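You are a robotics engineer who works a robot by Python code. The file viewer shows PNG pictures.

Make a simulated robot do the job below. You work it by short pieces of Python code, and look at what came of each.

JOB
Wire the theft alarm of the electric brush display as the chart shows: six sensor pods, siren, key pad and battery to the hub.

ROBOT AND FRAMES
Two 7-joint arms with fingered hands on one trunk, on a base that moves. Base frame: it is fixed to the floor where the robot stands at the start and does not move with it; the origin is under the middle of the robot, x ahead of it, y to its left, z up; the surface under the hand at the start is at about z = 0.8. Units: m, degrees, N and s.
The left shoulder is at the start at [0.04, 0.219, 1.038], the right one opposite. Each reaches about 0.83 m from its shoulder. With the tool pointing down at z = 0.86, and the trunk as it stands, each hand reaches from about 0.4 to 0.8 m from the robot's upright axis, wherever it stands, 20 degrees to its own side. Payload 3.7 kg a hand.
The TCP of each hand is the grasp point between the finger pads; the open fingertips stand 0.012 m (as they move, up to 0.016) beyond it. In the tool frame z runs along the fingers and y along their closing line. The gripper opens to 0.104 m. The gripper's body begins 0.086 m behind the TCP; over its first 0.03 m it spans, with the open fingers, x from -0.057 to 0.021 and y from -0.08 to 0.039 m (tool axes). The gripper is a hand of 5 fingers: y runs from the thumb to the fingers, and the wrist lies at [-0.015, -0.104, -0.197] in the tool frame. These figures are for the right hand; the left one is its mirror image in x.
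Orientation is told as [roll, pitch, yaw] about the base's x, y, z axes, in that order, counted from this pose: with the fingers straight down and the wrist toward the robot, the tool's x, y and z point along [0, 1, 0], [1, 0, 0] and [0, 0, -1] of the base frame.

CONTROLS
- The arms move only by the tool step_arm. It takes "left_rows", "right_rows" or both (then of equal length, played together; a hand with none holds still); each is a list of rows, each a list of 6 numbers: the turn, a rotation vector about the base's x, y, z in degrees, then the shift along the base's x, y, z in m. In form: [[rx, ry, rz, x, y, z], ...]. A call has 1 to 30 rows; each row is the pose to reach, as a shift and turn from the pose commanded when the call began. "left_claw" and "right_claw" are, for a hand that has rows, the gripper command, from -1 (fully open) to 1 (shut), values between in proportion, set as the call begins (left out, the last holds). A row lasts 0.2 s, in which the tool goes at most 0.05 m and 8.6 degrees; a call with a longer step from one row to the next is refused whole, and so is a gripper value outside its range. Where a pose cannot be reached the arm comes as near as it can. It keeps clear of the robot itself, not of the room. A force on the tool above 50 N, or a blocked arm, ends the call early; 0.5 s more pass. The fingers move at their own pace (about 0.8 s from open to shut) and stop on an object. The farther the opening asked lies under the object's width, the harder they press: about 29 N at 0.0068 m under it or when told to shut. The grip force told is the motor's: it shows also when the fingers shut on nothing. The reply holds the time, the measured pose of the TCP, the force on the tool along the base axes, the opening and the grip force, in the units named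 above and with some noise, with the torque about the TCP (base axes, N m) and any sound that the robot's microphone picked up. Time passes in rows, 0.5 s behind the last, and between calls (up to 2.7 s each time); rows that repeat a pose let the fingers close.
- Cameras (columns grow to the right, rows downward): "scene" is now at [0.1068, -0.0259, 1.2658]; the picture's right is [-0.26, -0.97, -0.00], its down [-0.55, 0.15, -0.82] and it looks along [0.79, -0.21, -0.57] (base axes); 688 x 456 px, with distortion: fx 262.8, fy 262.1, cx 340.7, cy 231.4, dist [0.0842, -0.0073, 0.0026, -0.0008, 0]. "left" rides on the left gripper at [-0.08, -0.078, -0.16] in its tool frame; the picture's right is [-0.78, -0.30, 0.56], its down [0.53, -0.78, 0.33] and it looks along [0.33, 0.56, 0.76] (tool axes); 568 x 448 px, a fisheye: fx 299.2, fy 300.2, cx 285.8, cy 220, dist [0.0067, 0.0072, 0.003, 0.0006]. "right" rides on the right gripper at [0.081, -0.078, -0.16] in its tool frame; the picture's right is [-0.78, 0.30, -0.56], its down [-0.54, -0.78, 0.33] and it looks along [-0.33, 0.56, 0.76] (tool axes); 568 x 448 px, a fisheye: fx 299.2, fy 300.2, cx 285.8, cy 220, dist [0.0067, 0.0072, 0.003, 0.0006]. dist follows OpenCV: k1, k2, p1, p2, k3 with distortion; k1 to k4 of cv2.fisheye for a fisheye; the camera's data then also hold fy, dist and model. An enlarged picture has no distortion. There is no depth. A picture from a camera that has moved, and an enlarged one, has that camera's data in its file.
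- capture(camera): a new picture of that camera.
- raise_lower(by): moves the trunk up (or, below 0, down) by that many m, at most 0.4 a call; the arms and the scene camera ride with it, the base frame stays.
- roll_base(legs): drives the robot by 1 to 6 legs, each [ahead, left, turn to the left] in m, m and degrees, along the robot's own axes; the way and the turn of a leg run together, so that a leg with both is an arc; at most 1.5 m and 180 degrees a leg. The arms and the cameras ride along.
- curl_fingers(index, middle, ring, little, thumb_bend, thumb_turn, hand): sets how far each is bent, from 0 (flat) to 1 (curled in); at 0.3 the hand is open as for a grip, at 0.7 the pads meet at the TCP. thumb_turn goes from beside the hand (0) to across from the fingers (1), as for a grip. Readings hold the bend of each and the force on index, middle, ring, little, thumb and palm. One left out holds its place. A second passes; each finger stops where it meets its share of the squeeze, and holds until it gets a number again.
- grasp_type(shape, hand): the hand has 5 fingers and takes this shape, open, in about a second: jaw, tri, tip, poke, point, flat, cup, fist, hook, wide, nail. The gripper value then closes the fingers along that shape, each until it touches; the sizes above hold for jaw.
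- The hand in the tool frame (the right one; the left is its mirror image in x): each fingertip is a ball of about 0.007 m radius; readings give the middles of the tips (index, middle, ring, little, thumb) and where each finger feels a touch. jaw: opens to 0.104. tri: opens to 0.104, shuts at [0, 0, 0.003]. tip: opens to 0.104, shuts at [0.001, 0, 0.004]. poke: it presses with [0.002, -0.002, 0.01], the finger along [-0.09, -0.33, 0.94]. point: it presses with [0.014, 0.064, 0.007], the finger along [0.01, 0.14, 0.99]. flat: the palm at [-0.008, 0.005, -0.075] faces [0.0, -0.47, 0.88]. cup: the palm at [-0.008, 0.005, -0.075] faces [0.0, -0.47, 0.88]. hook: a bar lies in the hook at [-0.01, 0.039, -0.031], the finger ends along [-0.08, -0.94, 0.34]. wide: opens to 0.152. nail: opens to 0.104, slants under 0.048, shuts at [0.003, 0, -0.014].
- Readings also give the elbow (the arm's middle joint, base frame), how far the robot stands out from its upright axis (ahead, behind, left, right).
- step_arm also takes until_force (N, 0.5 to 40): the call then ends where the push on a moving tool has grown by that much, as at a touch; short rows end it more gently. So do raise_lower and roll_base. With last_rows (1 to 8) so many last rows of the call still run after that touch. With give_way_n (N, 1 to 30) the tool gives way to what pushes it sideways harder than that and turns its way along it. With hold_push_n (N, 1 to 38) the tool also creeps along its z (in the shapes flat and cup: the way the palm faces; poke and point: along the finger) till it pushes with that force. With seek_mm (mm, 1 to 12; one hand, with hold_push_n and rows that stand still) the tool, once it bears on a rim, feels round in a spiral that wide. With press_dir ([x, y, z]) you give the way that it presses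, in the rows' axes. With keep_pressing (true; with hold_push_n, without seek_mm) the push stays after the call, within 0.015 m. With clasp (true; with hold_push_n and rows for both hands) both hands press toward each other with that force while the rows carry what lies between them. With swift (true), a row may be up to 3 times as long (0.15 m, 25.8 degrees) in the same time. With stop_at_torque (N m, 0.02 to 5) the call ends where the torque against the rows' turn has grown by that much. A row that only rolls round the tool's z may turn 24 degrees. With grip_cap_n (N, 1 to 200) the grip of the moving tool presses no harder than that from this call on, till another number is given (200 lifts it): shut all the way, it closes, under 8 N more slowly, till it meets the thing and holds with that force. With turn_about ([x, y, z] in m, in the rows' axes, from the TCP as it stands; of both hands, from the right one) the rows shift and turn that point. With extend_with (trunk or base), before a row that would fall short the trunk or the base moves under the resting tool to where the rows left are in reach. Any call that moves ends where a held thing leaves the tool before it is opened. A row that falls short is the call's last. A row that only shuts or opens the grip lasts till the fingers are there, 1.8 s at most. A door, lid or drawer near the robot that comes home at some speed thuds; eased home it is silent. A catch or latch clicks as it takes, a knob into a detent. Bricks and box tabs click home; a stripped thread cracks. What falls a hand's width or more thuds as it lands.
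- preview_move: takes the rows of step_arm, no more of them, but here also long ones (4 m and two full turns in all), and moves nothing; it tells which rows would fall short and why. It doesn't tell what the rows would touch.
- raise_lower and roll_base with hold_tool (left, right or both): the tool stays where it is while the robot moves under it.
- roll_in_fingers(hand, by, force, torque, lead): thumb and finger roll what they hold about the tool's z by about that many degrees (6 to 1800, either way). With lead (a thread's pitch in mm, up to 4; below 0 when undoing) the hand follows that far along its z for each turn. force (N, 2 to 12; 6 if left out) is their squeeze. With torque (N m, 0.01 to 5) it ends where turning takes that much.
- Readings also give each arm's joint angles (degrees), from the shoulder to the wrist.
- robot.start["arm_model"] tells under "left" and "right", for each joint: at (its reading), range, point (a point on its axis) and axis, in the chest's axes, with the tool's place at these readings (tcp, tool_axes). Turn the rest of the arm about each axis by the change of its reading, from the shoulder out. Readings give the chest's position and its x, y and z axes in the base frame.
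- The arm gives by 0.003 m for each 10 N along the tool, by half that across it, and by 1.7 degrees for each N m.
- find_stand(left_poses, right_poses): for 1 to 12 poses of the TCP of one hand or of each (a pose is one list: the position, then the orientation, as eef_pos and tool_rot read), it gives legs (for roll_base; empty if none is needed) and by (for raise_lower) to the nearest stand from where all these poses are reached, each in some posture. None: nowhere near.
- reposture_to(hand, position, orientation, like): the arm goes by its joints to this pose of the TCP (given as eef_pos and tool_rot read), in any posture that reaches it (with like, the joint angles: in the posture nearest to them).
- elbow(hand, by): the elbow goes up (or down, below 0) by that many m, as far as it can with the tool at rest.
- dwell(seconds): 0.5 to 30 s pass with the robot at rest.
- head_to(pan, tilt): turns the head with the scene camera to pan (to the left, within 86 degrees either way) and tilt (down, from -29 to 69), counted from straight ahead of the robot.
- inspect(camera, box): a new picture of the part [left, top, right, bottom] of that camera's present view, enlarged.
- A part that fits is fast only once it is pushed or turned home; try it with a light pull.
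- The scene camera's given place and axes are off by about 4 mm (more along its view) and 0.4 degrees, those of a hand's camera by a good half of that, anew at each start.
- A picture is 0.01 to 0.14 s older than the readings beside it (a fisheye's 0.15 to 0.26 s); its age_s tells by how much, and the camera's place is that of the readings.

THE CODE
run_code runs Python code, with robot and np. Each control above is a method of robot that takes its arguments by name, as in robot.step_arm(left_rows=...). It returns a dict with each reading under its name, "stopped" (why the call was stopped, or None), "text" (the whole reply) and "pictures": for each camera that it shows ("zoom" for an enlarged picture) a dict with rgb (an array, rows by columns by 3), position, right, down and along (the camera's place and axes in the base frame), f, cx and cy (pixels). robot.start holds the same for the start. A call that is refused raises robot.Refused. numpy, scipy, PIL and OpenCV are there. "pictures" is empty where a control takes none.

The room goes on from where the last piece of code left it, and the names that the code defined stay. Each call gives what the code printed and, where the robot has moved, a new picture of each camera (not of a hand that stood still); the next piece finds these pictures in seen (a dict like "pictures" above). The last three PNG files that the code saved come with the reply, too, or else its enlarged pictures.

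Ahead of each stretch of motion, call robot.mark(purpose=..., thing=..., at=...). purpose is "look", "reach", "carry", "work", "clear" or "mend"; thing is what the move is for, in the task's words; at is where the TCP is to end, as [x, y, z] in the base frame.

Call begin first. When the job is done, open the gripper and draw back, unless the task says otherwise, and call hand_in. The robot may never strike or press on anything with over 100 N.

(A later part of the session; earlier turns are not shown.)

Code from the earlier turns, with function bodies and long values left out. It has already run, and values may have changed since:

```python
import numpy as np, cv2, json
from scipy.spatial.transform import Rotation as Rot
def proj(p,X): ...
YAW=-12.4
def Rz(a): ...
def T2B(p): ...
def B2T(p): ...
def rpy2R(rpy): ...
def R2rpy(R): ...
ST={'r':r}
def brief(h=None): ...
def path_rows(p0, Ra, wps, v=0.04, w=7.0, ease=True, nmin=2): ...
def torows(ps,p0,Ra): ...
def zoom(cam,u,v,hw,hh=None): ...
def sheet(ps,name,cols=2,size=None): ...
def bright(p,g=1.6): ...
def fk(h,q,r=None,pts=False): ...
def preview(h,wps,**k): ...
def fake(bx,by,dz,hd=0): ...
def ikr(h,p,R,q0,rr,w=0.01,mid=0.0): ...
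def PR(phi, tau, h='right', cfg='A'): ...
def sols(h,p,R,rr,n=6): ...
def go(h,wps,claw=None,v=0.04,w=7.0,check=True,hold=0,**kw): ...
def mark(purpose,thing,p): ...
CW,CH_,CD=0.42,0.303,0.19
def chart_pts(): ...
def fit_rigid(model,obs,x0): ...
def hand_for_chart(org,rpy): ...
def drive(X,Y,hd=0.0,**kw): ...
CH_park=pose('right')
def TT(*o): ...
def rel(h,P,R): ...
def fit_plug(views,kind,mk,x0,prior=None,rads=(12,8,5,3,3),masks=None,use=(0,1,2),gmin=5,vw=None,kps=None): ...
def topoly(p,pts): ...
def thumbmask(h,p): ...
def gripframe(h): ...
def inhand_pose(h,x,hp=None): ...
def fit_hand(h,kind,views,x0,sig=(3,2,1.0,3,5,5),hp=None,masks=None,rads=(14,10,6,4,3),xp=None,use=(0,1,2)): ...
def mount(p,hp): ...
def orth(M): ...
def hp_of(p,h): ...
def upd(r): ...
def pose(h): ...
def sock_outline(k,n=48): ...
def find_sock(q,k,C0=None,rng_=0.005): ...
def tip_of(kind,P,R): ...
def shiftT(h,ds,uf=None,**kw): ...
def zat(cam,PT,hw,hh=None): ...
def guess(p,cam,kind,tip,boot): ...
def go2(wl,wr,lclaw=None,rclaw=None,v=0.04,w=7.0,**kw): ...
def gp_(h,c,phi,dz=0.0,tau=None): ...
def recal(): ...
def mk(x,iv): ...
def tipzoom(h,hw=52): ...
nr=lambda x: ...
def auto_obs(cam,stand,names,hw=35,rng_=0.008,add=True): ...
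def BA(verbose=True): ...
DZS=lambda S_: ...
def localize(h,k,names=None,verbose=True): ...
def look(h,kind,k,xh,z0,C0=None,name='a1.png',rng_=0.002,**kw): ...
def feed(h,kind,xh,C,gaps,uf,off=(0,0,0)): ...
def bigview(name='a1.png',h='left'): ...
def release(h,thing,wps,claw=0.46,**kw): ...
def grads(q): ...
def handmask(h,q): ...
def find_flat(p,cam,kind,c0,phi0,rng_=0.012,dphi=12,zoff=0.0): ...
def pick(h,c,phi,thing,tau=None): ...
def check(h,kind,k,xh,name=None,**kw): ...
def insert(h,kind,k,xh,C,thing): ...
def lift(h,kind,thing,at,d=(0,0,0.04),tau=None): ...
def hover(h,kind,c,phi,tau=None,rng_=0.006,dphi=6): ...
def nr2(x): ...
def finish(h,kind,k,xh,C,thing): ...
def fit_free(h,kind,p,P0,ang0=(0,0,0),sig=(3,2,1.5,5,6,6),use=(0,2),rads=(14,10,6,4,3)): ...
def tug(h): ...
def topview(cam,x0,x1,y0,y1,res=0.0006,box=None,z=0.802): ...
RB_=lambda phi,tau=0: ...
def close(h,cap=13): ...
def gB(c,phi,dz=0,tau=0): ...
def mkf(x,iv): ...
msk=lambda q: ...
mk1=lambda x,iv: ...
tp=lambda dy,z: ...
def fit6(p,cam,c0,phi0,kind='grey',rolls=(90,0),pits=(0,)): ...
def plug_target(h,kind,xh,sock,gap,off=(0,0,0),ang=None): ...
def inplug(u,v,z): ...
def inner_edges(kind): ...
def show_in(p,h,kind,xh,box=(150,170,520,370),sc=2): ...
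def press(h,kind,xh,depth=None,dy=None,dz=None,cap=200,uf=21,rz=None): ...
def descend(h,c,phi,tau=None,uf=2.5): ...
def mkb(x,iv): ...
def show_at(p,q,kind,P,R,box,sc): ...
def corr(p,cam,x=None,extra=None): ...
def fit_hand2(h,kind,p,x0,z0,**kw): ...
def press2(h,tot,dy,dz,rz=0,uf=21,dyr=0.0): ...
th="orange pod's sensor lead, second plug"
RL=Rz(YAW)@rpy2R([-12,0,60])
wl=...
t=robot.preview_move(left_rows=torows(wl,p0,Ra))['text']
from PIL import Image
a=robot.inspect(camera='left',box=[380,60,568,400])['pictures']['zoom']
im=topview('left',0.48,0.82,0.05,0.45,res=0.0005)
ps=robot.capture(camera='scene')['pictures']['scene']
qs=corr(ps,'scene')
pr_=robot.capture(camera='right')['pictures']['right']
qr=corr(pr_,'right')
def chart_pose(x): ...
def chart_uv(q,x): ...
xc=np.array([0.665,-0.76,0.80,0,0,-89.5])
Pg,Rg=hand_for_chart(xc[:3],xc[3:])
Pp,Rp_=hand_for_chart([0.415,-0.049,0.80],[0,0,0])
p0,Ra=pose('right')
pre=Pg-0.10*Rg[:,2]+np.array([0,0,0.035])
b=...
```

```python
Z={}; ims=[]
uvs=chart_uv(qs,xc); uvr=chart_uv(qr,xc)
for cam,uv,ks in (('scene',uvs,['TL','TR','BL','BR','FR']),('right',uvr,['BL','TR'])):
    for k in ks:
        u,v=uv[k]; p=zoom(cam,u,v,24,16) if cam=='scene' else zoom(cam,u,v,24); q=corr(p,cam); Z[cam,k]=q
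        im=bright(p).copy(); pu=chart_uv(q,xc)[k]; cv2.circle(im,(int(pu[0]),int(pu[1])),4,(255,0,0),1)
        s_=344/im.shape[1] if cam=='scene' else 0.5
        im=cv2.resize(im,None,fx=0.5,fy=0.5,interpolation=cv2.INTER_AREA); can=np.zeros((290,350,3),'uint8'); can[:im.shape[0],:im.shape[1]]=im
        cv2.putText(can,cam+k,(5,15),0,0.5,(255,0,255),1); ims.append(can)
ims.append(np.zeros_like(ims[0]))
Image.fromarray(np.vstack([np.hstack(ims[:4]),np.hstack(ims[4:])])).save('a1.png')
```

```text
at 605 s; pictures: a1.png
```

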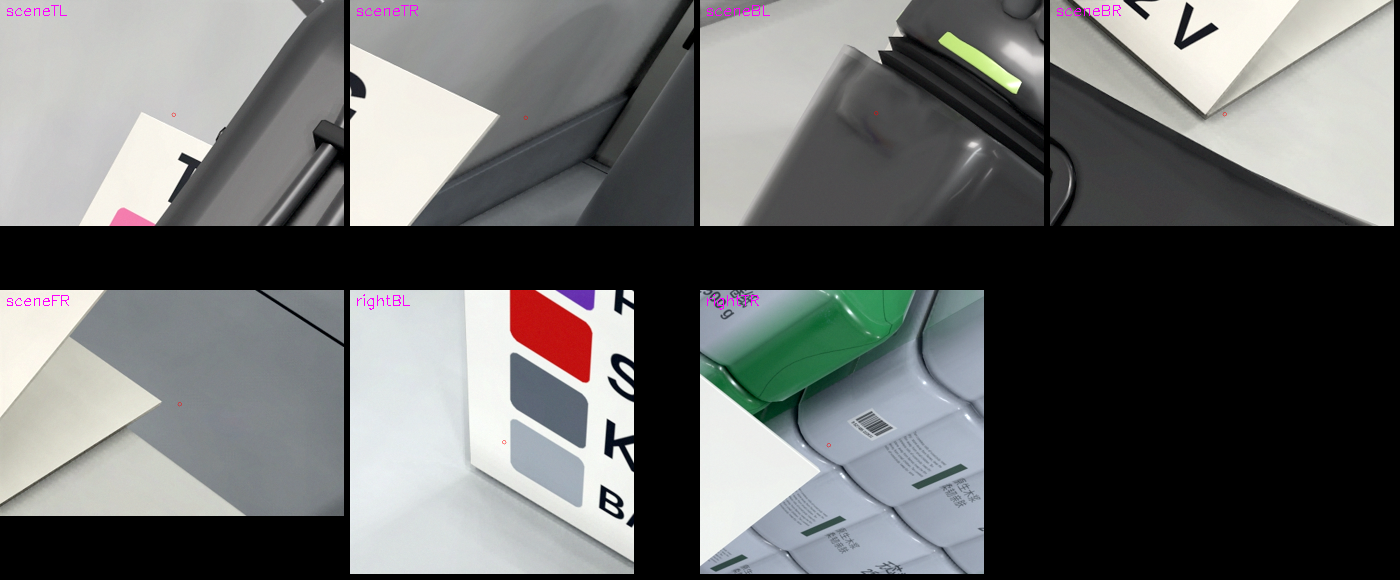

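```python
obs=[(Z['scene','TL'],'TL',141*2,112.5*2),(Z['scene','TR'],'TR',(499-350)*2,115.5*2),(Z['scene','BR'],'BR',(1205-1050)*2,115*2),(Z['scene','FR'],'FR',161*2,(401.5-290)*2),
     (Z['right','BL'],'BL',(471-350)*2,(464-290)*2),(Z['right','TR'],'TR',(820.5-700)*2,(470-290)*2)]
xc,res=fit_rigid(chart_pts(),obs,xc); print(xc,res)
xc0=xc.copy(); xc0[3:5]=0
Pg,Rg=hand_for_chart(xc0[:3],xc0[3:]); print(B2T(Pg),R2rpy(Rz(-YAW)@Rg))
t,R=chart_pose(xc0)
for k,v in chart_pts().items(): print(k,B2T(R@np.array(v)+t))
top=t+R@np.array([CH_*0.5,0,CH_*np.cos(np.radians(30))]); print('top mid in tool',Rg.T@(top-Pg), 'board dir in tool',Rg.T@R@np.array([0.5,0,0.866]), 'normal',Rg.T@R@np.array([0.866,0,-0.5]))
for yb in (-0.40,-0.44,-0.48):
  for bx in (0.136,):
    rr=fake(bx,yb,0.168)
    for d in (0,0.06,0.09):
        pn=Pg+R@np.array([0.5,0,0.866])*d
        print(yb,d,[(o[0].round(0).tolist(),round(o[1])) for o in sols('right',pn,Rg,rr)])
```

```text
[  0.6669  -0.747    0.8026   0.1045  -0.6975 -88.8763] 1.4151143206352357
[ 0.6701 -0.8768  1.029 ] [  4.5073  39.4402 -79.664 ]
BL [ 0.8768 -0.7429  0.8026]
BR [ 0.4569 -0.7511  0.8026]
TL [ 0.8798 -0.8944  1.065 ]
TR [ 0.4599 -0.9026  1.065 ]
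FL [ 0.8806 -0.9329  0.8026]
FR [ 0.4606 -0.9411  0.8026]
top mid in tool [-0.0009 -0.0065 -0.0415] board dir in tool [-0.0026 -0.169  -0.9856] normal [-0.1259  0.9778 -0.1673]
-0.4 0 [([91.0, 8.0, 84.0, 52.0, -83.0, -97.0, 23.0], 17), ([81.0, 56.0, -63.0, 52.0, 77.0, -100.0, 76.0], 14), ([96.0, 58.0, -94.0, 52.0, -85.0, 91.0, -103.0], 23), ([94.0, 58.0, -88.0, 52.0, 92.0, -92.0, 77.0], 22)]
-0.4 0.06 [([96.0, 17.0, 77.0, 39.0, -81.0, -102.0, 27.0], 12), ([101.0, 54.0, -90.0, 39.0, 91.0, -98.0, 68.0], 16), ([102.0, 54.0, -92.0, 39.0, -88.0, 98.0, -112.0], 16)]
-0.4 0.09 [([101.0, 49.0, -80.0, 27.0, 81.0, -103.0, 61.0], 11), ([106.0, 49.0, -97.0, 27.0, -86.0, 100.0, -119.0], 14)]
-0.44 0 [([93.0, 0.0, 87.0, 62.0, -87.0, -96.0, 21.0], 18), ([78.0, 57.0, -60.0, 62.0, 77.0, -101.0, 84.0], 13), ([97.0, 59.0, -94.0, 62.0, -85.0, 90.0, -95.0], 24), ([94.0, 59.0, -90.0, 62.0, 93.0, -92.0, 85.0], 22)]
-0.44 0.06 [([99.0, 7.0, 86.0, 52.0, -91.0, -99.0, 24.0], 15), ([102.0, 56.0, -93.0, 52.0, 94.0, -97.0, 78.0], 17), ([105.0, 56.0, -98.0, 52.0, -83.0, 96.0, -102.0], 18)]
-0.44 0.09 [([102.0, 11.0, 85.0, 45.0, -92.0, -101.0, 26.0], 13), ([106.0, 54.0, -94.0, 45.0, 94.0, -100.0, 73.0], 14), ([106.0, 54.0, -96.0, 45.0, -85.0, 100.0, -107.0], 14)]
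-0.48 0 [([92.0, -7.0, 85.0, 69.0, -86.0, -96.0, 21.0], 15), ([90.0, 58.0, -82.0, 69.0, 89.0, -94.0, 93.0], 20), ([96.0, 59.0, -92.0, 69.0, -86.0, 90.0, -87.0], 24), ([-55.0, 131.0, 34.0, 69.0, 125.0, -71.0, 86.0], 10)]
-0.48 0.06 [([102.0, -1.0, 93.0, 61.0, -98.0, -95.0, 23.0], 19), ([103.0, 57.0, -94.0, 61.0, 96.0, -96.0, 86.0], 18), ([101.0, 57.0, -91.0, 61.0, -86.0, 97.0, -94.0], 17)]
-0.48 0.09 [([103.0, 3.0, 89.0, 55.0, -96.0, -99.0, 24.0], 15), ([106.0, 56.0, -95.0, 55.0, 96.0, -99.0, 83.0], 15), ([104.0, 56.0, -91.0, 55.0, -86.0, 101.0, -97.0], 13)]
at 605 s; pictures: none, as the robot has not moved
```

```python
bd=R@np.array([0.5,0,0.866])
YB=-0.43
q0=np.array(ST['r']['right_joint angles'])
def hand_pts(p,Rr):
    g=np.array([[x,y,z] for x in(-0.058,0.024) for y in (-0.068,0.074) for z in (-0.13,-0.06,0.011)]+[[0.081,-0.078,-0.16],[-0.015,-0.104,-0.197]])
    return (Rr@g.T).T+p
tc,Rc=chart_pose(xc0)
def chart_dist(P):
    L=(P-tc)@Rc; s=L[:,0]*0.5+L[:,2]*0.866; n=L[:,0]*0.866-L[:,2]*0.5
    return np.sqrt(np.maximum(np.abs(L[:,1])-0.21,0)**2+np.maximum(np.maximum(s-0.303,-s),0)**2+n**2).min()
for d,up in ((0.075,0.04),(0.05,0.07)):
    pre=Pg+bd*d+np.array([0,0,up]); pn=pre-T2B([0,YB+0.194,0])
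    q1,e,mg=ikr('right',pn,Rg,[100,55,-92,45,94,-98,78],ST['r'],w=0.01,mid=1.0); print(B2T(pn),q1.round(0),e,mg, 'clear at pre',chart_dist(hand_pts(pre,Rg)))
    for a in np.linspace(0,1,9):
        p_,R_,P=fk('right',q0+(q1-q0)*a,pts=True); print('  ',round(a,2),B2T(p_).round(3),'elb',B2T(P[3]).round(2),'clear',round(chart_dist(hand_pts(p_,R_)),3))
```

```text
[ 0.6709 -0.6783  1.1339] [ 110.   53.  -96.   42.   94. -103.   72.] 0.00631316142702798 11.085802303826043 clear at pre 0.06432812214102446
   0.0 [ 0.578 -0.657  1.063] elb [ 0.48 -0.42  1.09] clear 0.13
   0.12 [ 0.664 -0.648  1.181] elb [ 0.48 -0.45  1.12] clear 0.184
   0.25 [ 0.719 -0.601  1.266] elb [ 0.49 -0.48  1.15] clear 0.27
   0.38 [ 0.751 -0.551  1.297] elb [ 0.48 -0.51  1.18] clear 0.334
   0.5 [ 0.765 -0.524  1.283] elb [ 0.47 -0.54  1.21] clear 0.348
   0.62 [ 0.762 -0.532  1.243] elb [ 0.45 -0.57  1.24] clear 0.316
   0.75 [ 0.742 -0.568  1.197] elb [ 0.43 -0.6   1.25] clear 0.258
   0.88 [ 0.71 -0.62  1.16] elb [ 0.41 -0.62  1.27] clear 0.196
   1.0 [ 0.671 -0.678  1.134] elb [ 0.38 -0.65  1.27] clear 0.135
[ 0.6706 -0.6658  1.1423] [ 111.   53.  -96.   45.   95. -104.   74.] 0.005894482063261828 10.447580983495058 clear at pre 0.055212679230685284
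   0.0 [ 0.578 -0.657  1.063] elb [ 0.48 -0.42  1.09] clear 0.13
   0.12 [ 0.664 -0.648  1.184] elb [ 0.48 -0.45  1.12] clear 0.185
   0.25 [ 0.717 -0.6    1.272] elb [ 0.49 -0.48  1.15] clear 0.275
   0.38 [ 0.748 -0.548  1.307] elb [ 0.48 -0.51  1.19] clear 0.343
   0.5 [ 0.762 -0.519  1.294] elb [ 0.47 -0.54  1.22] clear 0.359
   0.62 [ 0.759 -0.524  1.254] elb [ 0.45 -0.57  1.24] clear 0.328
   0.75 [ 0.741 -0.559  1.209] elb [ 0.43 -0.6   1.26] clear 0.271
   0.88 [ 0.709 -0.609  1.17 ] elb [ 0.4  -0.62  1.27] clear 0.21
   1.0 [ 0.671 -0.666  1.142] elb [ 0.37 -0.65  1.28] clear 0.15
at 605 s; pictures: none, as the robot has not moved
```

```python
th='wiring chart'
pre=Pg+bd*0.075+np.array([0,0,0.04]); pn=pre-T2B([0,YB+0.194,0])
mark('reach',th,Pg)
try:
    r=upd(robot.reposture_to(hand='right',position=[float(x) for x in pn],orientation=[float(x) for x in R2rpy(Rg)],like=[110,53,-96,42,94,-103,72])); brief('right'); print(r['text'].split('\n')[0])
except robot.Refused as e: print('refused',e)
```

```text
right T [ 0.6701 -0.6775  1.1335] rpyT [  4.5  39.2 -79.6] F [ 0.1 -0.2 -0.5] w 0.0288 g 0.0 ff [0.0, 0.1, 0.1, 0.0, 0.0, 0.0] 
   q [105.5, 54.0, -86.4, 44.6, 88.2, -105.0, 73.3] elbowT [ 0.375 -0.657  1.263]
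stopped None t 609.7 []
time_s: 609.7
at 610 s; pictures: scene, right
```

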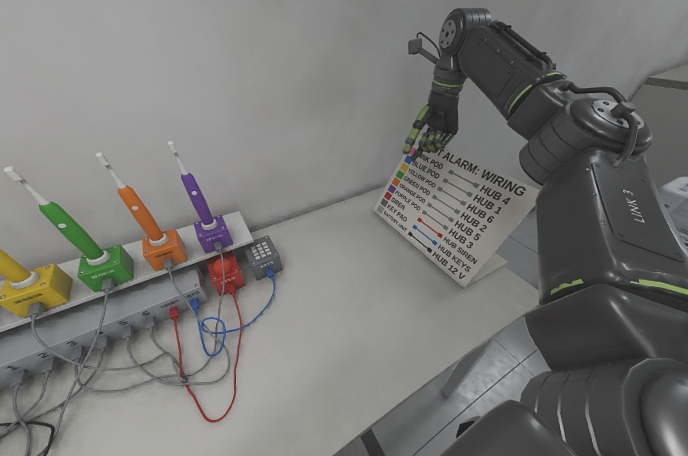

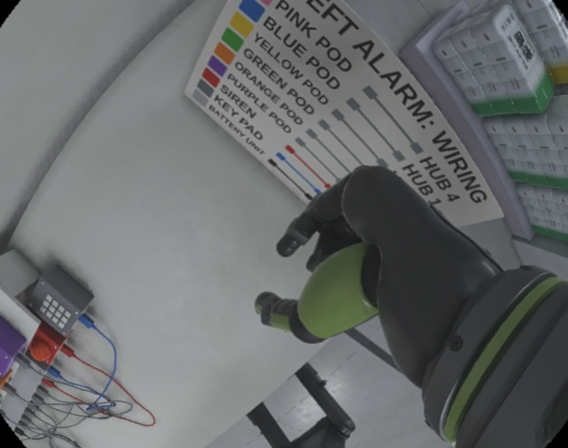

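```python
mark('reach',th,Pg)
drive(0.132,-0.428)
r=upd(robot.grasp_type(shape='jaw',hand='right')); brief('right')
print(r['right_fingertips'])
qs=corr(robot.capture(camera='scene')['pictures']['scene'],'scene'); qr=corr(robot.capture(camera='right')['pictures']['right'],'right')
print(chart_uv(qs,xc0)); print(chart_uv(qr,xc0))
```

```text
base [ 0.1373 -0.4247  0.2   ] None
right T [ 0.6708 -0.9071  1.1344] rpyT [  4.6  39.3 -79.5] F [-0.3  0.3  0.9] w 0.0957 g 0.1 ff [0.1, 0.0, 0.0, 0.0, 0.0, 0.0] 
   q [105.5, 53.9, -86.4, 44.2, 88.2, -104.9, 73.1] elbowT [ 0.376 -0.888  1.265]
stopped None t 612.9 []
[[0.006, 0.057, 0.0039], [-0.01, 0.0553, 0.0041], [-0.0281, 0.0525, 0.0021], [-0.0449, 0.0477, -0.0153], [0.0001, -0.0585, 0.0021]]
{'BL': array([319.5287, 230.4454]), 'BR': array([397.4639, 327.1392]), 'TL': array([357.8962, 149.7149]), 'TR': array([473.3381, 226.5407]), 'FL': array([363.9007, 213.0437]), 'FR': array([451.7815, 293.8353])}
{'BL': array([100.7946, 194.0457]), 'BR': array([273.6976, 329.9097]), 'TL': array([84.3526, 97.4629]), 'TR': array([391.7482, 354.1795]), 'FL': array([167.4722, 108.6776]), 'FR': array([338.2503, 261.1216])}
at 613 s; pictures: scene, right, left
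```

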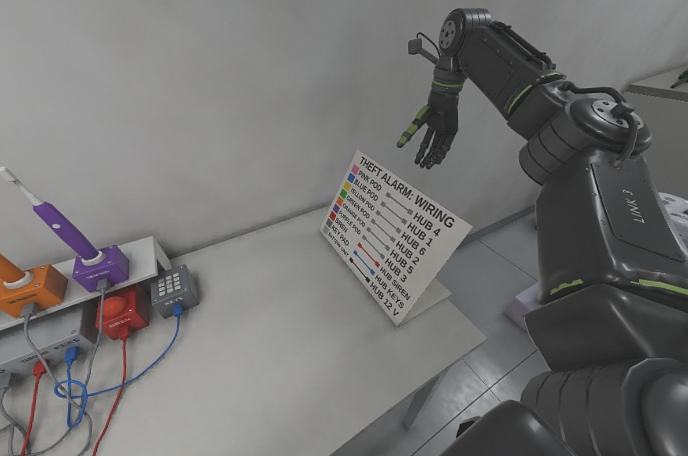

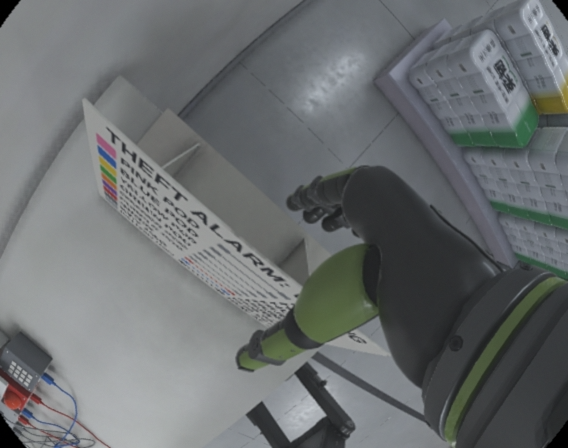

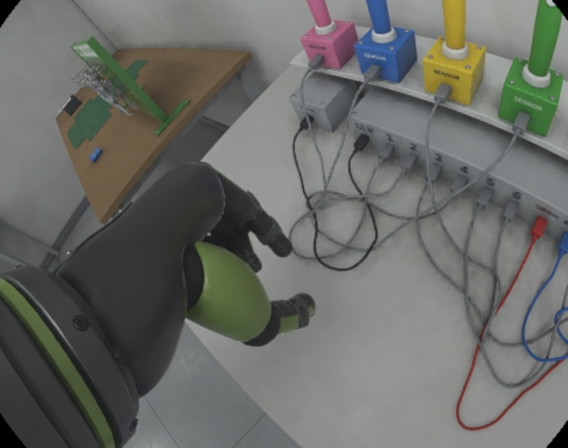

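```python
mark('reach',th,Pg)
go('right',[(Pg+bd*0.05,Rg),(Pg,Rg)],claw=0.1,v=0.03,hold=1); brief('right')
r=upd(robot.step_arm(right_rows=[[0]*6]*2,right_claw=1.0,grip_cap_n=200)); brief('right'); print(r['right_touch'])
qs=corr(robot.capture(camera='scene')['pictures']['scene'],'scene'); print(chart_uv(qs,xc0))
```

```text
right T [ 0.6691 -0.877   1.029 ] rpyT [  4.5  39.1 -79.4] F [-0.1  0.2  0.7] w 0.0474 g 0.0 ff [0.0, 0.0, 0.0, 0.0, 0.0, 0.0] 
   q [91.6, 60.2, -84.5, 61.0, 90.1, -93.0, 83.2] elbowT [ 0.355 -0.906  1.21 ]
stopped None t 615.0 []
right T [ 0.6689 -0.8751  1.0298] rpyT [  4.5  39.2 -79.4] F [-0.7  0.5 -0.6] w 0.0 g 28.4 ff [15.9, 7.8, 3.5, 0.1, 27.2, 0.0] 
   q [91.6, 60.3, -84.5, 61.1, 90.0, -93.0, 83.1] elbowT [ 0.355 -0.906  1.21 ]
stopped None t 617.6 []
[[0.0052, 0.0034, 0.003], [-0.0086, 0.0017, 0.0052], [-0.0278, -0.0019, 0.0009], None, [0.0008, -0.0006, 0.0021]]
{'BL': array([319.5179, 230.4406]), 'BR': array([397.4383, 327.0676]), 'TL': array([357.8548, 149.728 ]), 'TR': array([473.2427, 226.4773]), 'FL': array([363.8802, 213.0418]), 'FR': array([451.7416, 293.7762])}
at 618 s; pictures: scene, right
```

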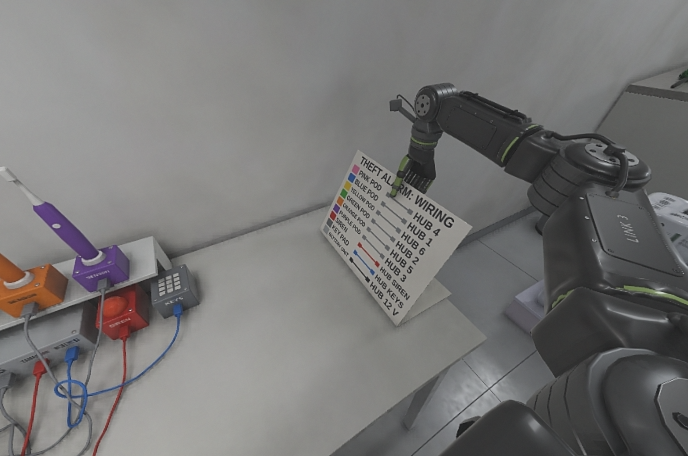

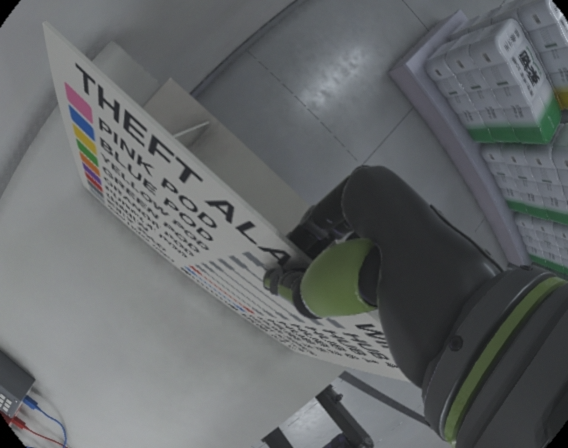

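```python
p0,Ra=pose('right'); G0=(p0.copy(),Ra.copy())
tc,Rc=chart_pose(xc0); CH_inhand=(Ra.T@(tc-p0),Ra.T@Rc)
mark('carry',th,hand_for_chart([0.415,-0.049,0.8026],[0,0,0])[0])
go('right',[(p0+np.array([0,0,0.015]),Ra),(p0+np.array([0,0,0.05])+T2B([-0.005,0.01,0]),Ra)],v=0.02); brief('right')
def chart_now():
    p,Rr=pose('right'); Rw=Rr@CH_inhand[1]
    return np.r_[B2T(p+Rr@CH_inhand[0]),Rot.from_matrix(Rz(-YAW)@Rw).as_euler('xyz',degrees=True)]
def corner_sheet(x,lst,hw=24):
    global Z
    Z={}; ims=[]; qq={c_:corr(robot.capture(camera=c_)['pictures'][c_],c_) for c_ in set(c_ for c_,k in lst)}
    for cam,k in lst:
        u,v=chart_uv(qq[cam],x)[k]; p=zoom(cam,u,v,hw,hw*2/3) if cam=='scene' else zoom(cam,u,v,hw); q=corr(p,cam); Z[cam,k]=q
        im=bright(p).copy(); pu=chart_uv(q,x)[k]; cv2.circle(im,(int(pu[0]),int(pu[1])),5,(255,0,0),2)
        im=cv2.resize(im,None,fx=0.5,fy=0.5,interpolation=cv2.INTER_AREA); can=np.zeros((290,350,3),'uint8'); can[:im.shape[0],:im.shape[1]]=im
        cv2.putText(can,cam+k,(5,15),0,0.5,(255,0,255),1); ims.append(can)
    while len(ims)%4: ims.append(np.zeros_like(ims[0]))
    Image.fromarray(np.vstack([np.hstack(ims[i:i+4]) for i in range(0,len(ims),4)])).save('a1.png'); corner_sheet.lst=lst
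def corner_fit(px,x):
    obs=[]
    for i,((cam,k),uv) in enumerate(zip(corner_sheet.lst,px)):
        if uv is not None: obs.append((Z[cam,k],k,(uv[0]-350*(i%4))*2,(uv[1]-290*(i//4))*2))
    return fit_rigid(chart_pts(),obs,x)
xn=chart_now(); print(xn)
corner_sheet(xn,[('scene','TL'),('scene','TR'),('scene','BL'),('scene','BR'),('scene','FR'),('right','TL'),('right','BL'),('right','FL')])
```

```text
right T [ 0.6656 -0.8667  1.0786] rpyT [  4.3  39.5 -79.7] F [-0.8 -0.5 -2.7] w 0.0 g 29.1 ff [19.8, 6.9, 1.5, 0.0, 27.0, 0.0] 
   q [98.0, 59.6, -84.9, 61.5, 90.8, -99.1, 84.8] elbowT [ 0.355 -0.905  1.234]
stopped None t 618.8 []
[  0.6628  -0.7373   0.8521  -0.263    0.3477 -89.0372]
at 619 s; pictures: scene, right, a1.png
```

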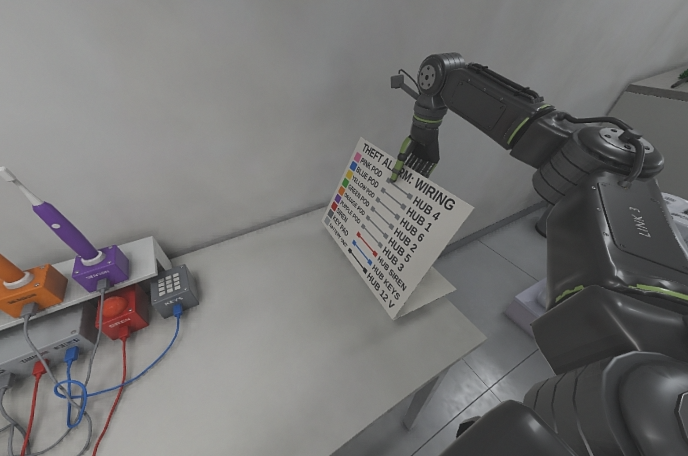

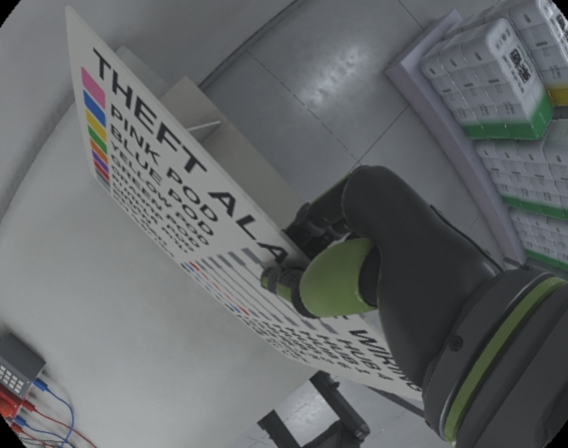

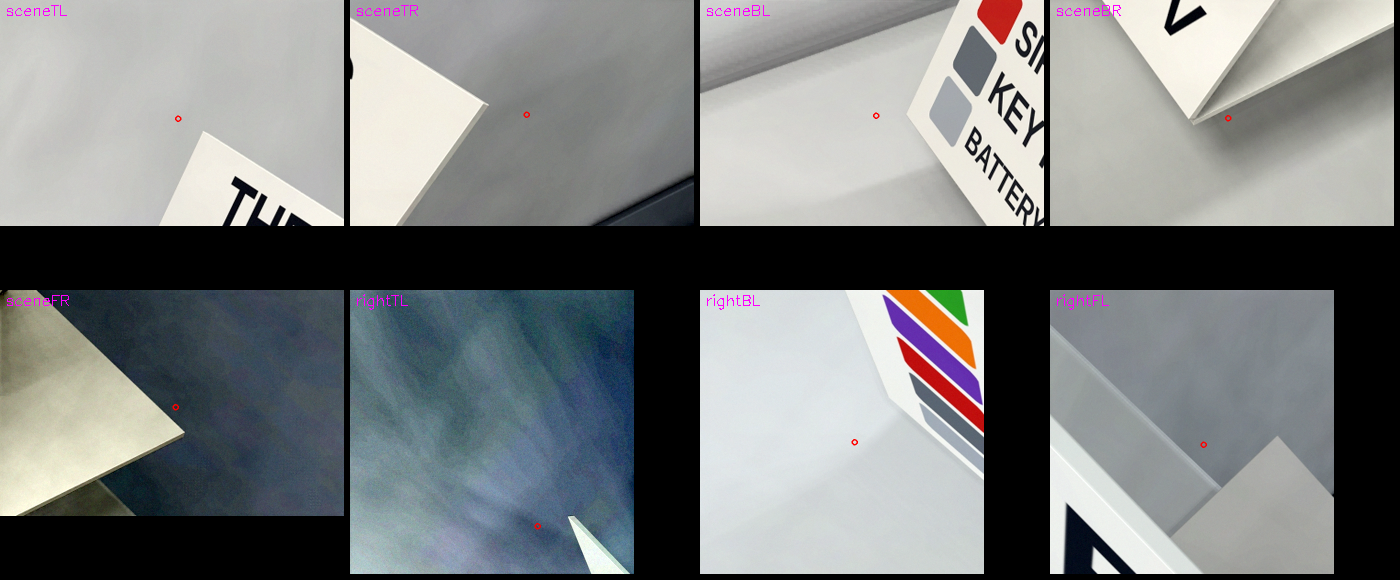

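```python
xf,res=corner_fit([(203.5,131),(485,103),(907,115),(1191,119),(184,433),(568.5,517),(889,399),(1277,436)],xn); print(xf,res)
def set_inhand(xf):
    global CH_inhand
    p,Rr=pose('right'); tc,Rc=chart_pose(xf); CH_inhand=(Rr.T@(tc-p),Rr.T@Rc)
set_inhand(xf); print(CH_inhand)
t_,R_=chart_pose(xf)
for k,v in chart_pts().items(): print(k,B2T(R_@np.array(v)+t_))
ZC=0.853
way=[([0.53,-0.61,ZC],[0,0,-62]),([0.405,-0.49,ZC],[0,0,-28]),([0.338,-0.41,ZC],[0,0,0])]
wr=[hand_for_chart(*w) for w in way]
for p_,R_ in wr: print(B2T(p_),R2rpy(Rz(-YAW)@R_))
p0,Ra=pose('right'); ps=path_rows(p0,Ra,wr,v=0.025,w=4.5); print(len(ps))
print(robot.preview_move(right_rows=torows(ps,p0,Ra))['text'].split('\n')[0])
q=np.array(ST['r']['right_joint angles'])
for i,(p_,R_) in enumerate(ps):
    q,e,mg=ikr('right',p_,R_,q,ST['r'],w=0.02,mid=0.3)
    if i%5==0 or i==len(ps)-1: print(q.round(0),round(e,2),round(mg),B2T(fk('right',q,pts=True)[2][3]).round(2))
```

```text
[  0.6653  -0.739    0.8511  -2.4277  -0.68   -93.3906] 2.1383062541451143
(array([0.0036, 0.0479, 0.2564]), array([[-0.1896,  0.9767,  0.101 ],
       [ 0.7416,  0.2098, -0.6372],
       [-0.6435, -0.0459, -0.7641]]))
BL [ 0.8748 -0.7515  0.8422]
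BR [ 0.4559 -0.7265  0.86  ]
TL [ 0.8771 -0.9003  1.1062]
TR [ 0.4582 -0.8752  1.124 ]
FL [ 0.8635 -0.9411  0.8445]
FR [ 0.4447 -0.9161  0.8623]
[ 0.5895 -0.7258  1.079 ] [  7.5274  39.5828 -46.2002]
[ 0.5191 -0.5527  1.079 ] [  7.5274  39.5828 -12.2002]
[ 0.4682 -0.4118  1.079 ] [ 7.5274 39.5828 15.7998]
23
every row is in reach
[ 98.  60. -85.  64.  92. -99.  85.] 0.0 15 [ 0.35 -0.91  1.24]
[ 98.  65. -85.  88.  97. -97.  84.] 0.0 17 [ 0.33 -0.92  1.23]
[ 98.  59. -85. 103. 101. -95.  83.] 0.0 19 [ 0.36 -0.9   1.24]
[ 99.  45. -86. 110. 104. -93.  82.] 0.0 21 [ 0.42 -0.85  1.25]
[100.  25. -86. 107. 106. -90.  77.] 0.0 24 [ 0.47 -0.75  1.27]
[101.  20. -86. 105. 106. -89.  75.] 0.0 25 [ 0.48 -0.73  1.27]
at 619 s; pictures: scene
```

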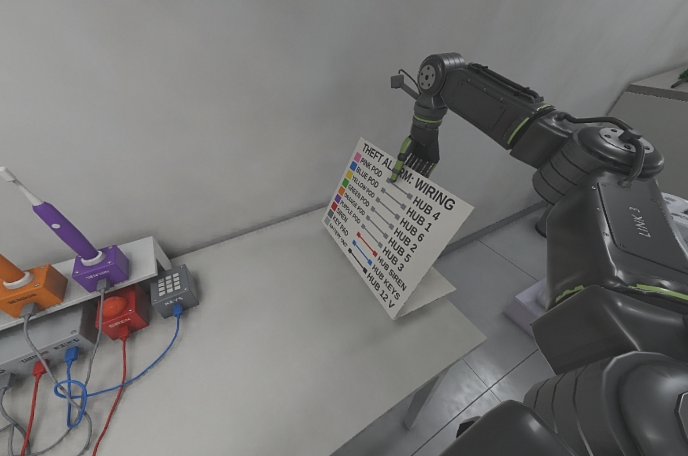

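```python
r=upd(robot.step_arm(right_rows=torows(ps,p0,Ra))); brief('right')
xn=chart_now(); print(xn)
qs=corr(robot.capture(camera='scene')['pictures']['scene'],'scene'); qr=corr(robot.capture(camera='right')['pictures']['right'],'right'); ql=corr(robot.capture(camera='left')['pictures']['left'],'left')
print(chart_uv(qs,xn)); print(chart_uv(qr,xn)); print(chart_uv(ql,xn))
```

```text
right T [ 0.4684 -0.4113  1.0802] rpyT [ 8.3 39.4 16.1] F [ 0.7  0.1 -3.6] w 0.0 g 28.8 ff [19.9, 8.4, 2.1, 0.1, 29.0, 0.1] 
   q [96.7, 19.7, -81.4, 104.9, 103.2, -93.1, 76.1] elbowT [ 0.483 -0.734  1.248]
stopped None t 623.9 []
[ 0.3382 -0.4064  0.8543  0.6505  0.0296 -0.2552]
{'BL': array([ 92.0781, 630.8738]), 'BR': array([386.2052, 402.4649]), 'TL': array([-56.8483, 421.2293]), 'TR': array([346.7809, 251.038 ]), 'FL': array([111.5817, 440.5339]), 'FR': array([336.6315, 318.3258])}
{'BL': array([ 92.5143, 174.0122]), 'BR': array([288.8667, 356.237 ]), 'TL': array([64.9521,  5.2774]), 'TR': array([454.6874, 406.7713]), 'FL': array([184.3368,  75.9774]), 'FR': array([373.5823, 280.0344])}
{'BL': array([435.5667, 568.7191]), 'BR': array([651.7507, 683.6202]), 'TL': array([756.333, 663.674]), 'TR': array([1007.1069,  771.7897]), 'FL': array([548.9689, 441.8287]), 'FR': array([741.3326, 562.7958])}
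at 624 s; pictures: scene, right
```

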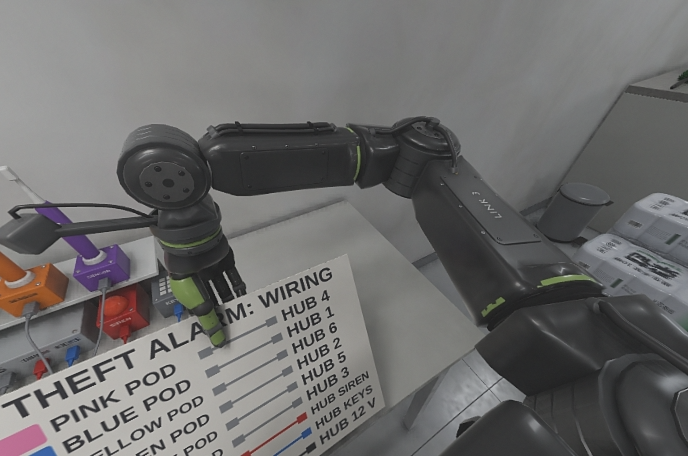

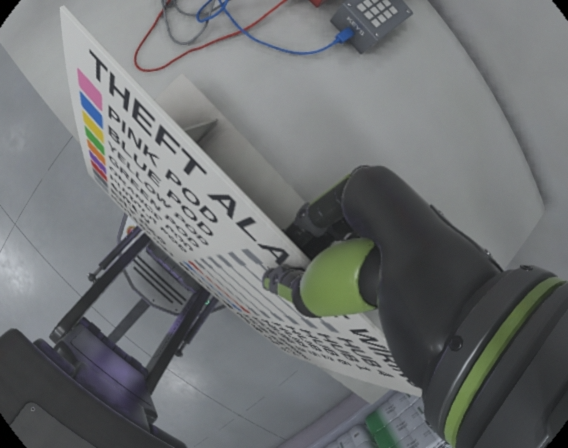

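```python
drive(0.087,-0.067); brief('right')
xn=chart_now(); print(xn)
corner_sheet(xn,[('scene','TR'),('scene','BR'),('right','TL'),('right','BL'),('right','FL')])
```

```text
base [ 0.0918 -0.0769 -0.1   ] None
right T [ 0.42   -0.0672  1.0801] rpyT [ 8.  39.4 15.4] F [-0.   0.1 -3.4] w 0.0 g 28.8 ff [19.4, 8.3, 2.5, 0.0, 28.9, 0.0] 
   q [96.8, 19.5, -81.5, 104.9, 103.1, -93.1, 76.2] elbowT [ 0.433 -0.387  1.244]
stopped None t 626.9 []
[ 0.2903 -0.0622  0.8538  0.3899 -0.1093 -0.7145]
at 627 s; pictures: scene, right, left, a1.png
```

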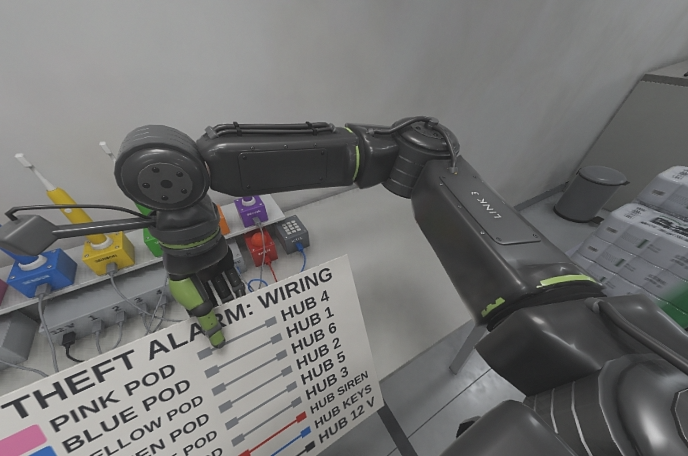

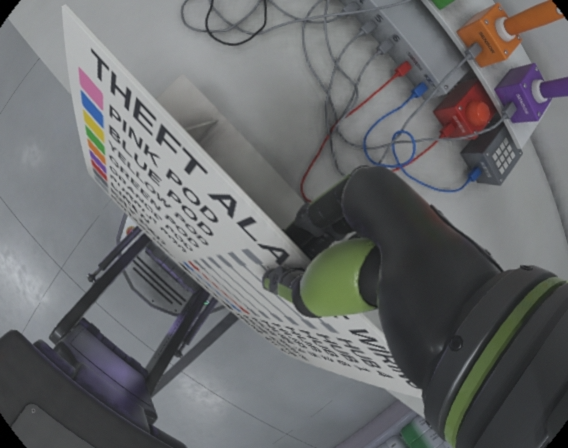

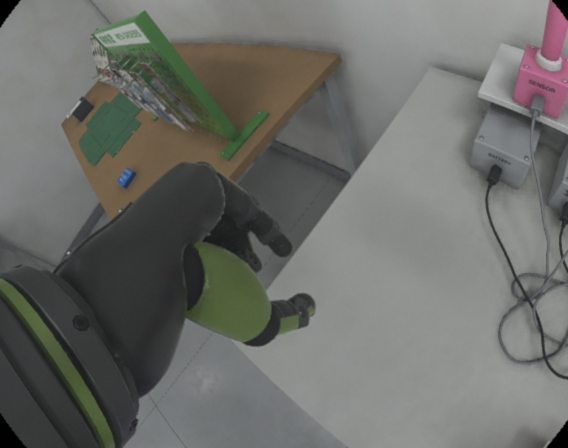

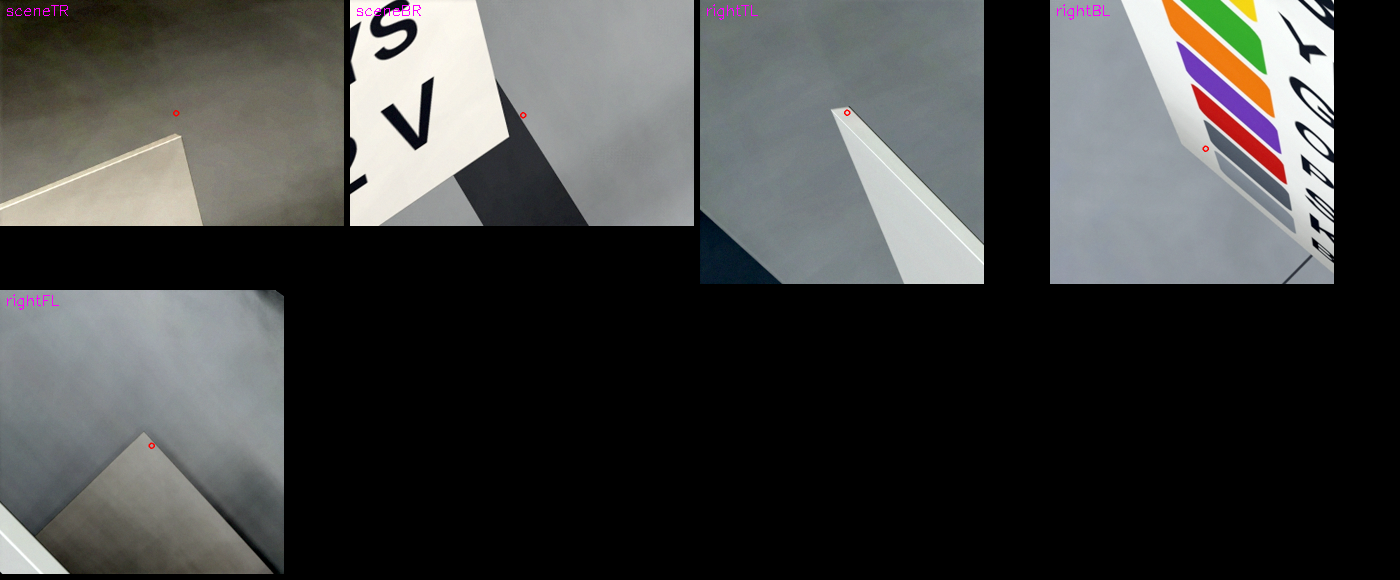

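```python
xf,res=corner_fit([(181,137),(509,136),(831,110),(1182,144),(143.5,432)],xn); print(xf,res)
t_,R_=chart_pose(xf)
for k,v in chart_pts().items(): print(k,B2T(R_@np.array(v)+t_))
im=topview('right',0.40,0.80,-0.35,0.30,res=0.0008); Image.fromarray(im).save('a1.png')
```

```text
[ 0.2893 -0.0576  0.8525  1.676  -0.1707 -0.7505] 1.5546463072471788
BL [0.292  0.1523 0.8586]
BR [ 0.2866 -0.2675  0.8463]
TL [0.4426 0.1426 1.1214]
TR [ 0.4372 -0.2772  1.1091]
FL [0.482  0.1498 0.8592]
FR [ 0.4765 -0.27    0.8469]
at 627 s; pictures: a1.png
```

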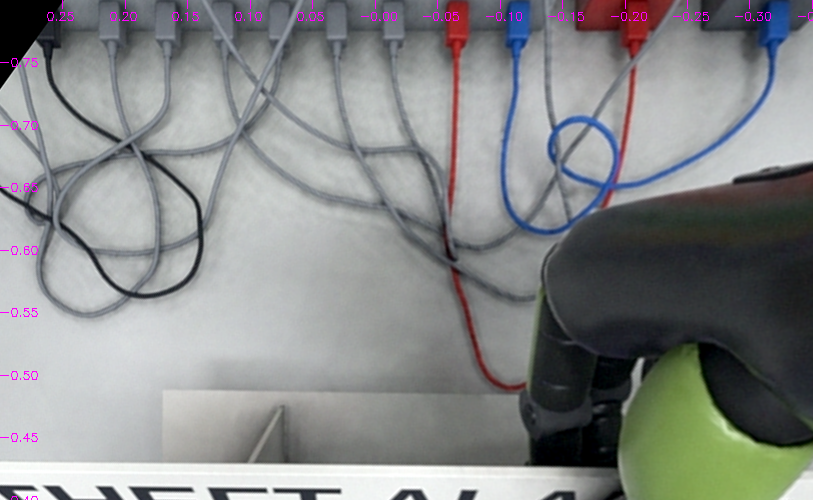

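```python
set_inhand(xf)
p0,Ra=pose('right')
ps=[hand_for_chart([x_,y_,z_],[r_,0,w_]) for x_,y_,z_,r_,w_ in ((0.288,-0.056,0.845,1.2,-0.5),(0.285,-0.054,0.832,0.6,-0.3),(0.283,-0.052,0.820,0.1,0),(0.283,-0.051,0.812,0,0),(0.283,-0.051,0.807,0,0),(0.283,-0.051,0.8042,0,0),(0.283,-0.051,0.8042,0,0),(0.283,-0.051,0.8042,0,0))]
print(robot.preview_move(right_rows=torows(ps,p0,Ra))['text'].split('\n')[0])
r=upd(robot.step_arm(right_rows=torows(ps,p0,Ra),until_force=3)); brief('right'); print(r.get('right_mean force'))
xn=chart_now(); print(xn)
corner_sheet(xn,[('scene','TR'),('scene','BR'),('right','TL'),('right','BL'),('right','FL')])
```

```text
every row is in reach
right T [ 0.4155 -0.0527  1.0301] rpyT [ 5.9 40.1 15. ] F [ 0.  -0.1 -3.1] w 0.0 g 29.9 ff [20.2, 6.9, 3.1, 0.0, 28.9, 0.1] 
   q [92.5, 16.4, -85.6, 104.8, 97.7, -90.3, 77.3] elbowT [ 0.437 -0.369  1.227]
stopped None t 630.4 []
[-0.03, -0.19, -2.8]
[ 0.2837 -0.0519  0.8029 -0.0124  0.0821  0.1585]
at 630 s; pictures: scene, right, a1.png
```

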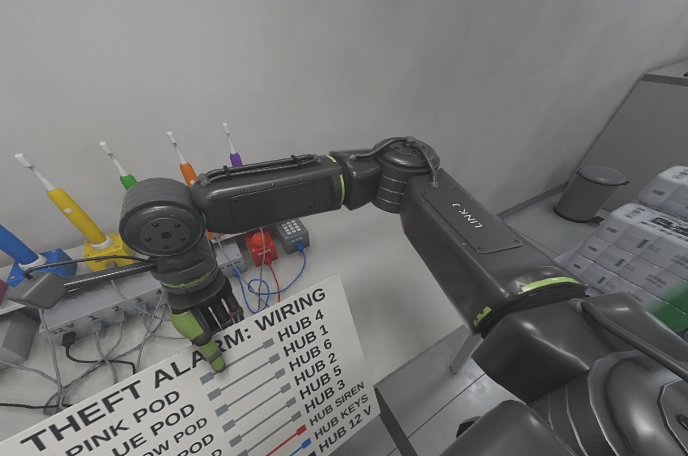

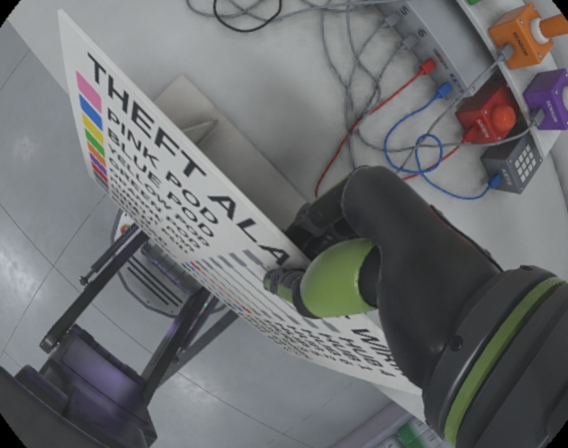

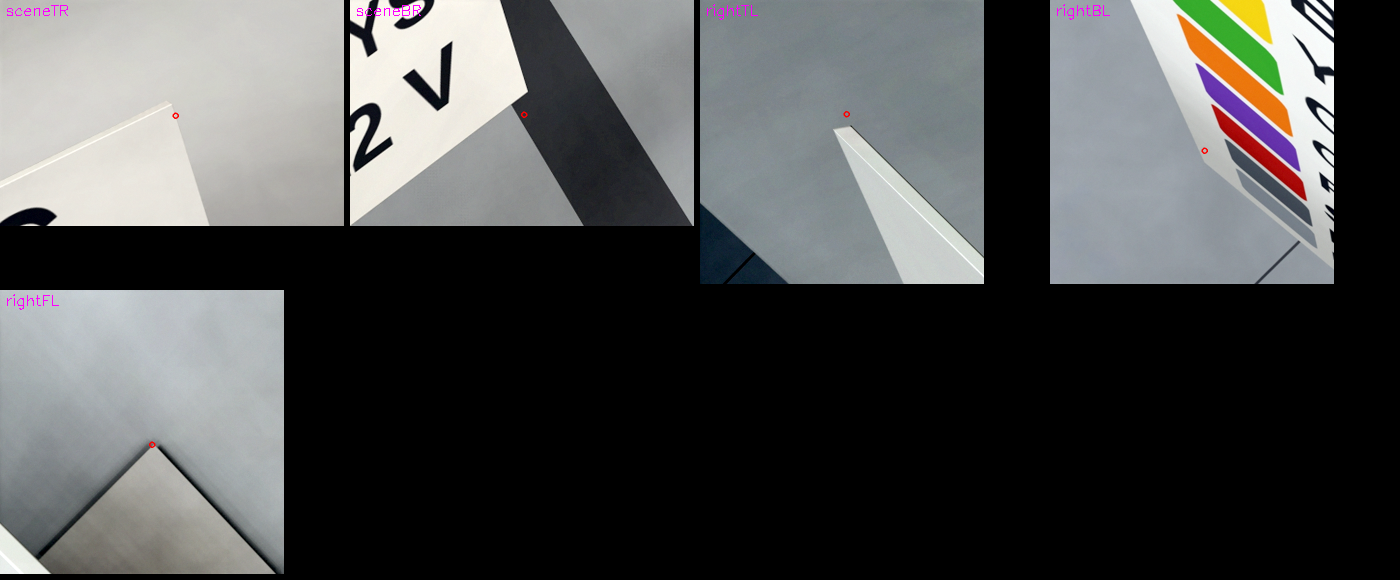

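```python
xf,res=corner_fit([(171,104.5),(527.5,91.5),(833.5,130),(1204,162),(155,442)],xn); print(xf,res)
t_,R_=chart_pose(xf)
for k,v in chart_pts().items(): print(k,B2T(R_@np.array(v)+t_))
a=zoom('right',290,185,45); b=zoom('right',200,95,45)
sheet([bright(a),bright(b)],'a1.png')
```

```text
[ 0.2852 -0.055   0.8042 -0.0985 -0.3443  0.828 ] 2.0636855811107107
BL [0.2821 0.155  0.8038]
BR [ 0.2882 -0.2649  0.8046]
TL [0.432  0.1576 1.0672]
TR [ 0.4381 -0.2623  1.0679]
FL [0.4721 0.1578 0.805 ]
FR [ 0.4782 -0.2622  0.8057]
at 630 s; pictures: a1.png
```

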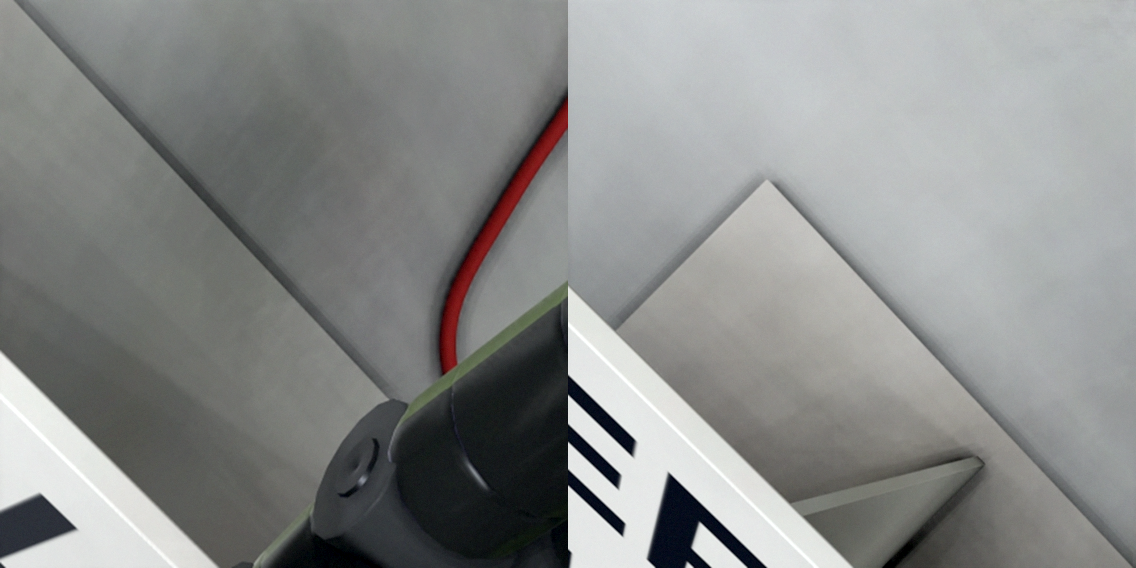

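```python
set_inhand(xf)
p0,Ra=pose('right')
n=12
ps=[hand_for_chart([xf[0]+(0.42-xf[0])*a,xf[1]+(-0.049-xf[1])*a,xf[2]-0.0004*min(1,4*a)],[xf[3],xf[4],xf[5]*(1-a)]) for a in np.linspace(0,1,n+1)[1:]]
print(robot.preview_move(right_rows=torows(ps,p0,Ra))['text'].split('\n')[0])
mark('carry',th,ps[-1][0])
r=upd(robot.step_arm(right_rows=torows(ps,p0,Ra),until_force=3.5)); brief('right')
xn=chart_now(); print(xn)
a=zoom('right',290,140,130)
Image.fromarray(bright(a)).resize((1000,1000),Image.LANCZOS).save('a2.png')
```

```text
every row is in reach
right T [ 0.426  -0.0532  1.03  ] rpyT [ 6.1 40.1 15.1] F [-0.2 -0.7 -0.9] w 0.0 g 28.6 ff [20.1, 6.7, 3.0, 0.1, 29.7, 0.1] 
   q [92.3, 16.1, -85.6, 102.2, 97.5, -90.6, 75.0] elbowT [ 0.438 -0.37   1.222]
stopped stopped in row 2 (right hand): the force on the tool changed by as much as was asked; the commanded pose now lies on the row's line, as far along as the tool got t 631.8 []
[ 0.2954 -0.0553  0.8043 -0.0335 -0.2772  0.8338]
at 632 s; pictures: scene, right, a2.png
```

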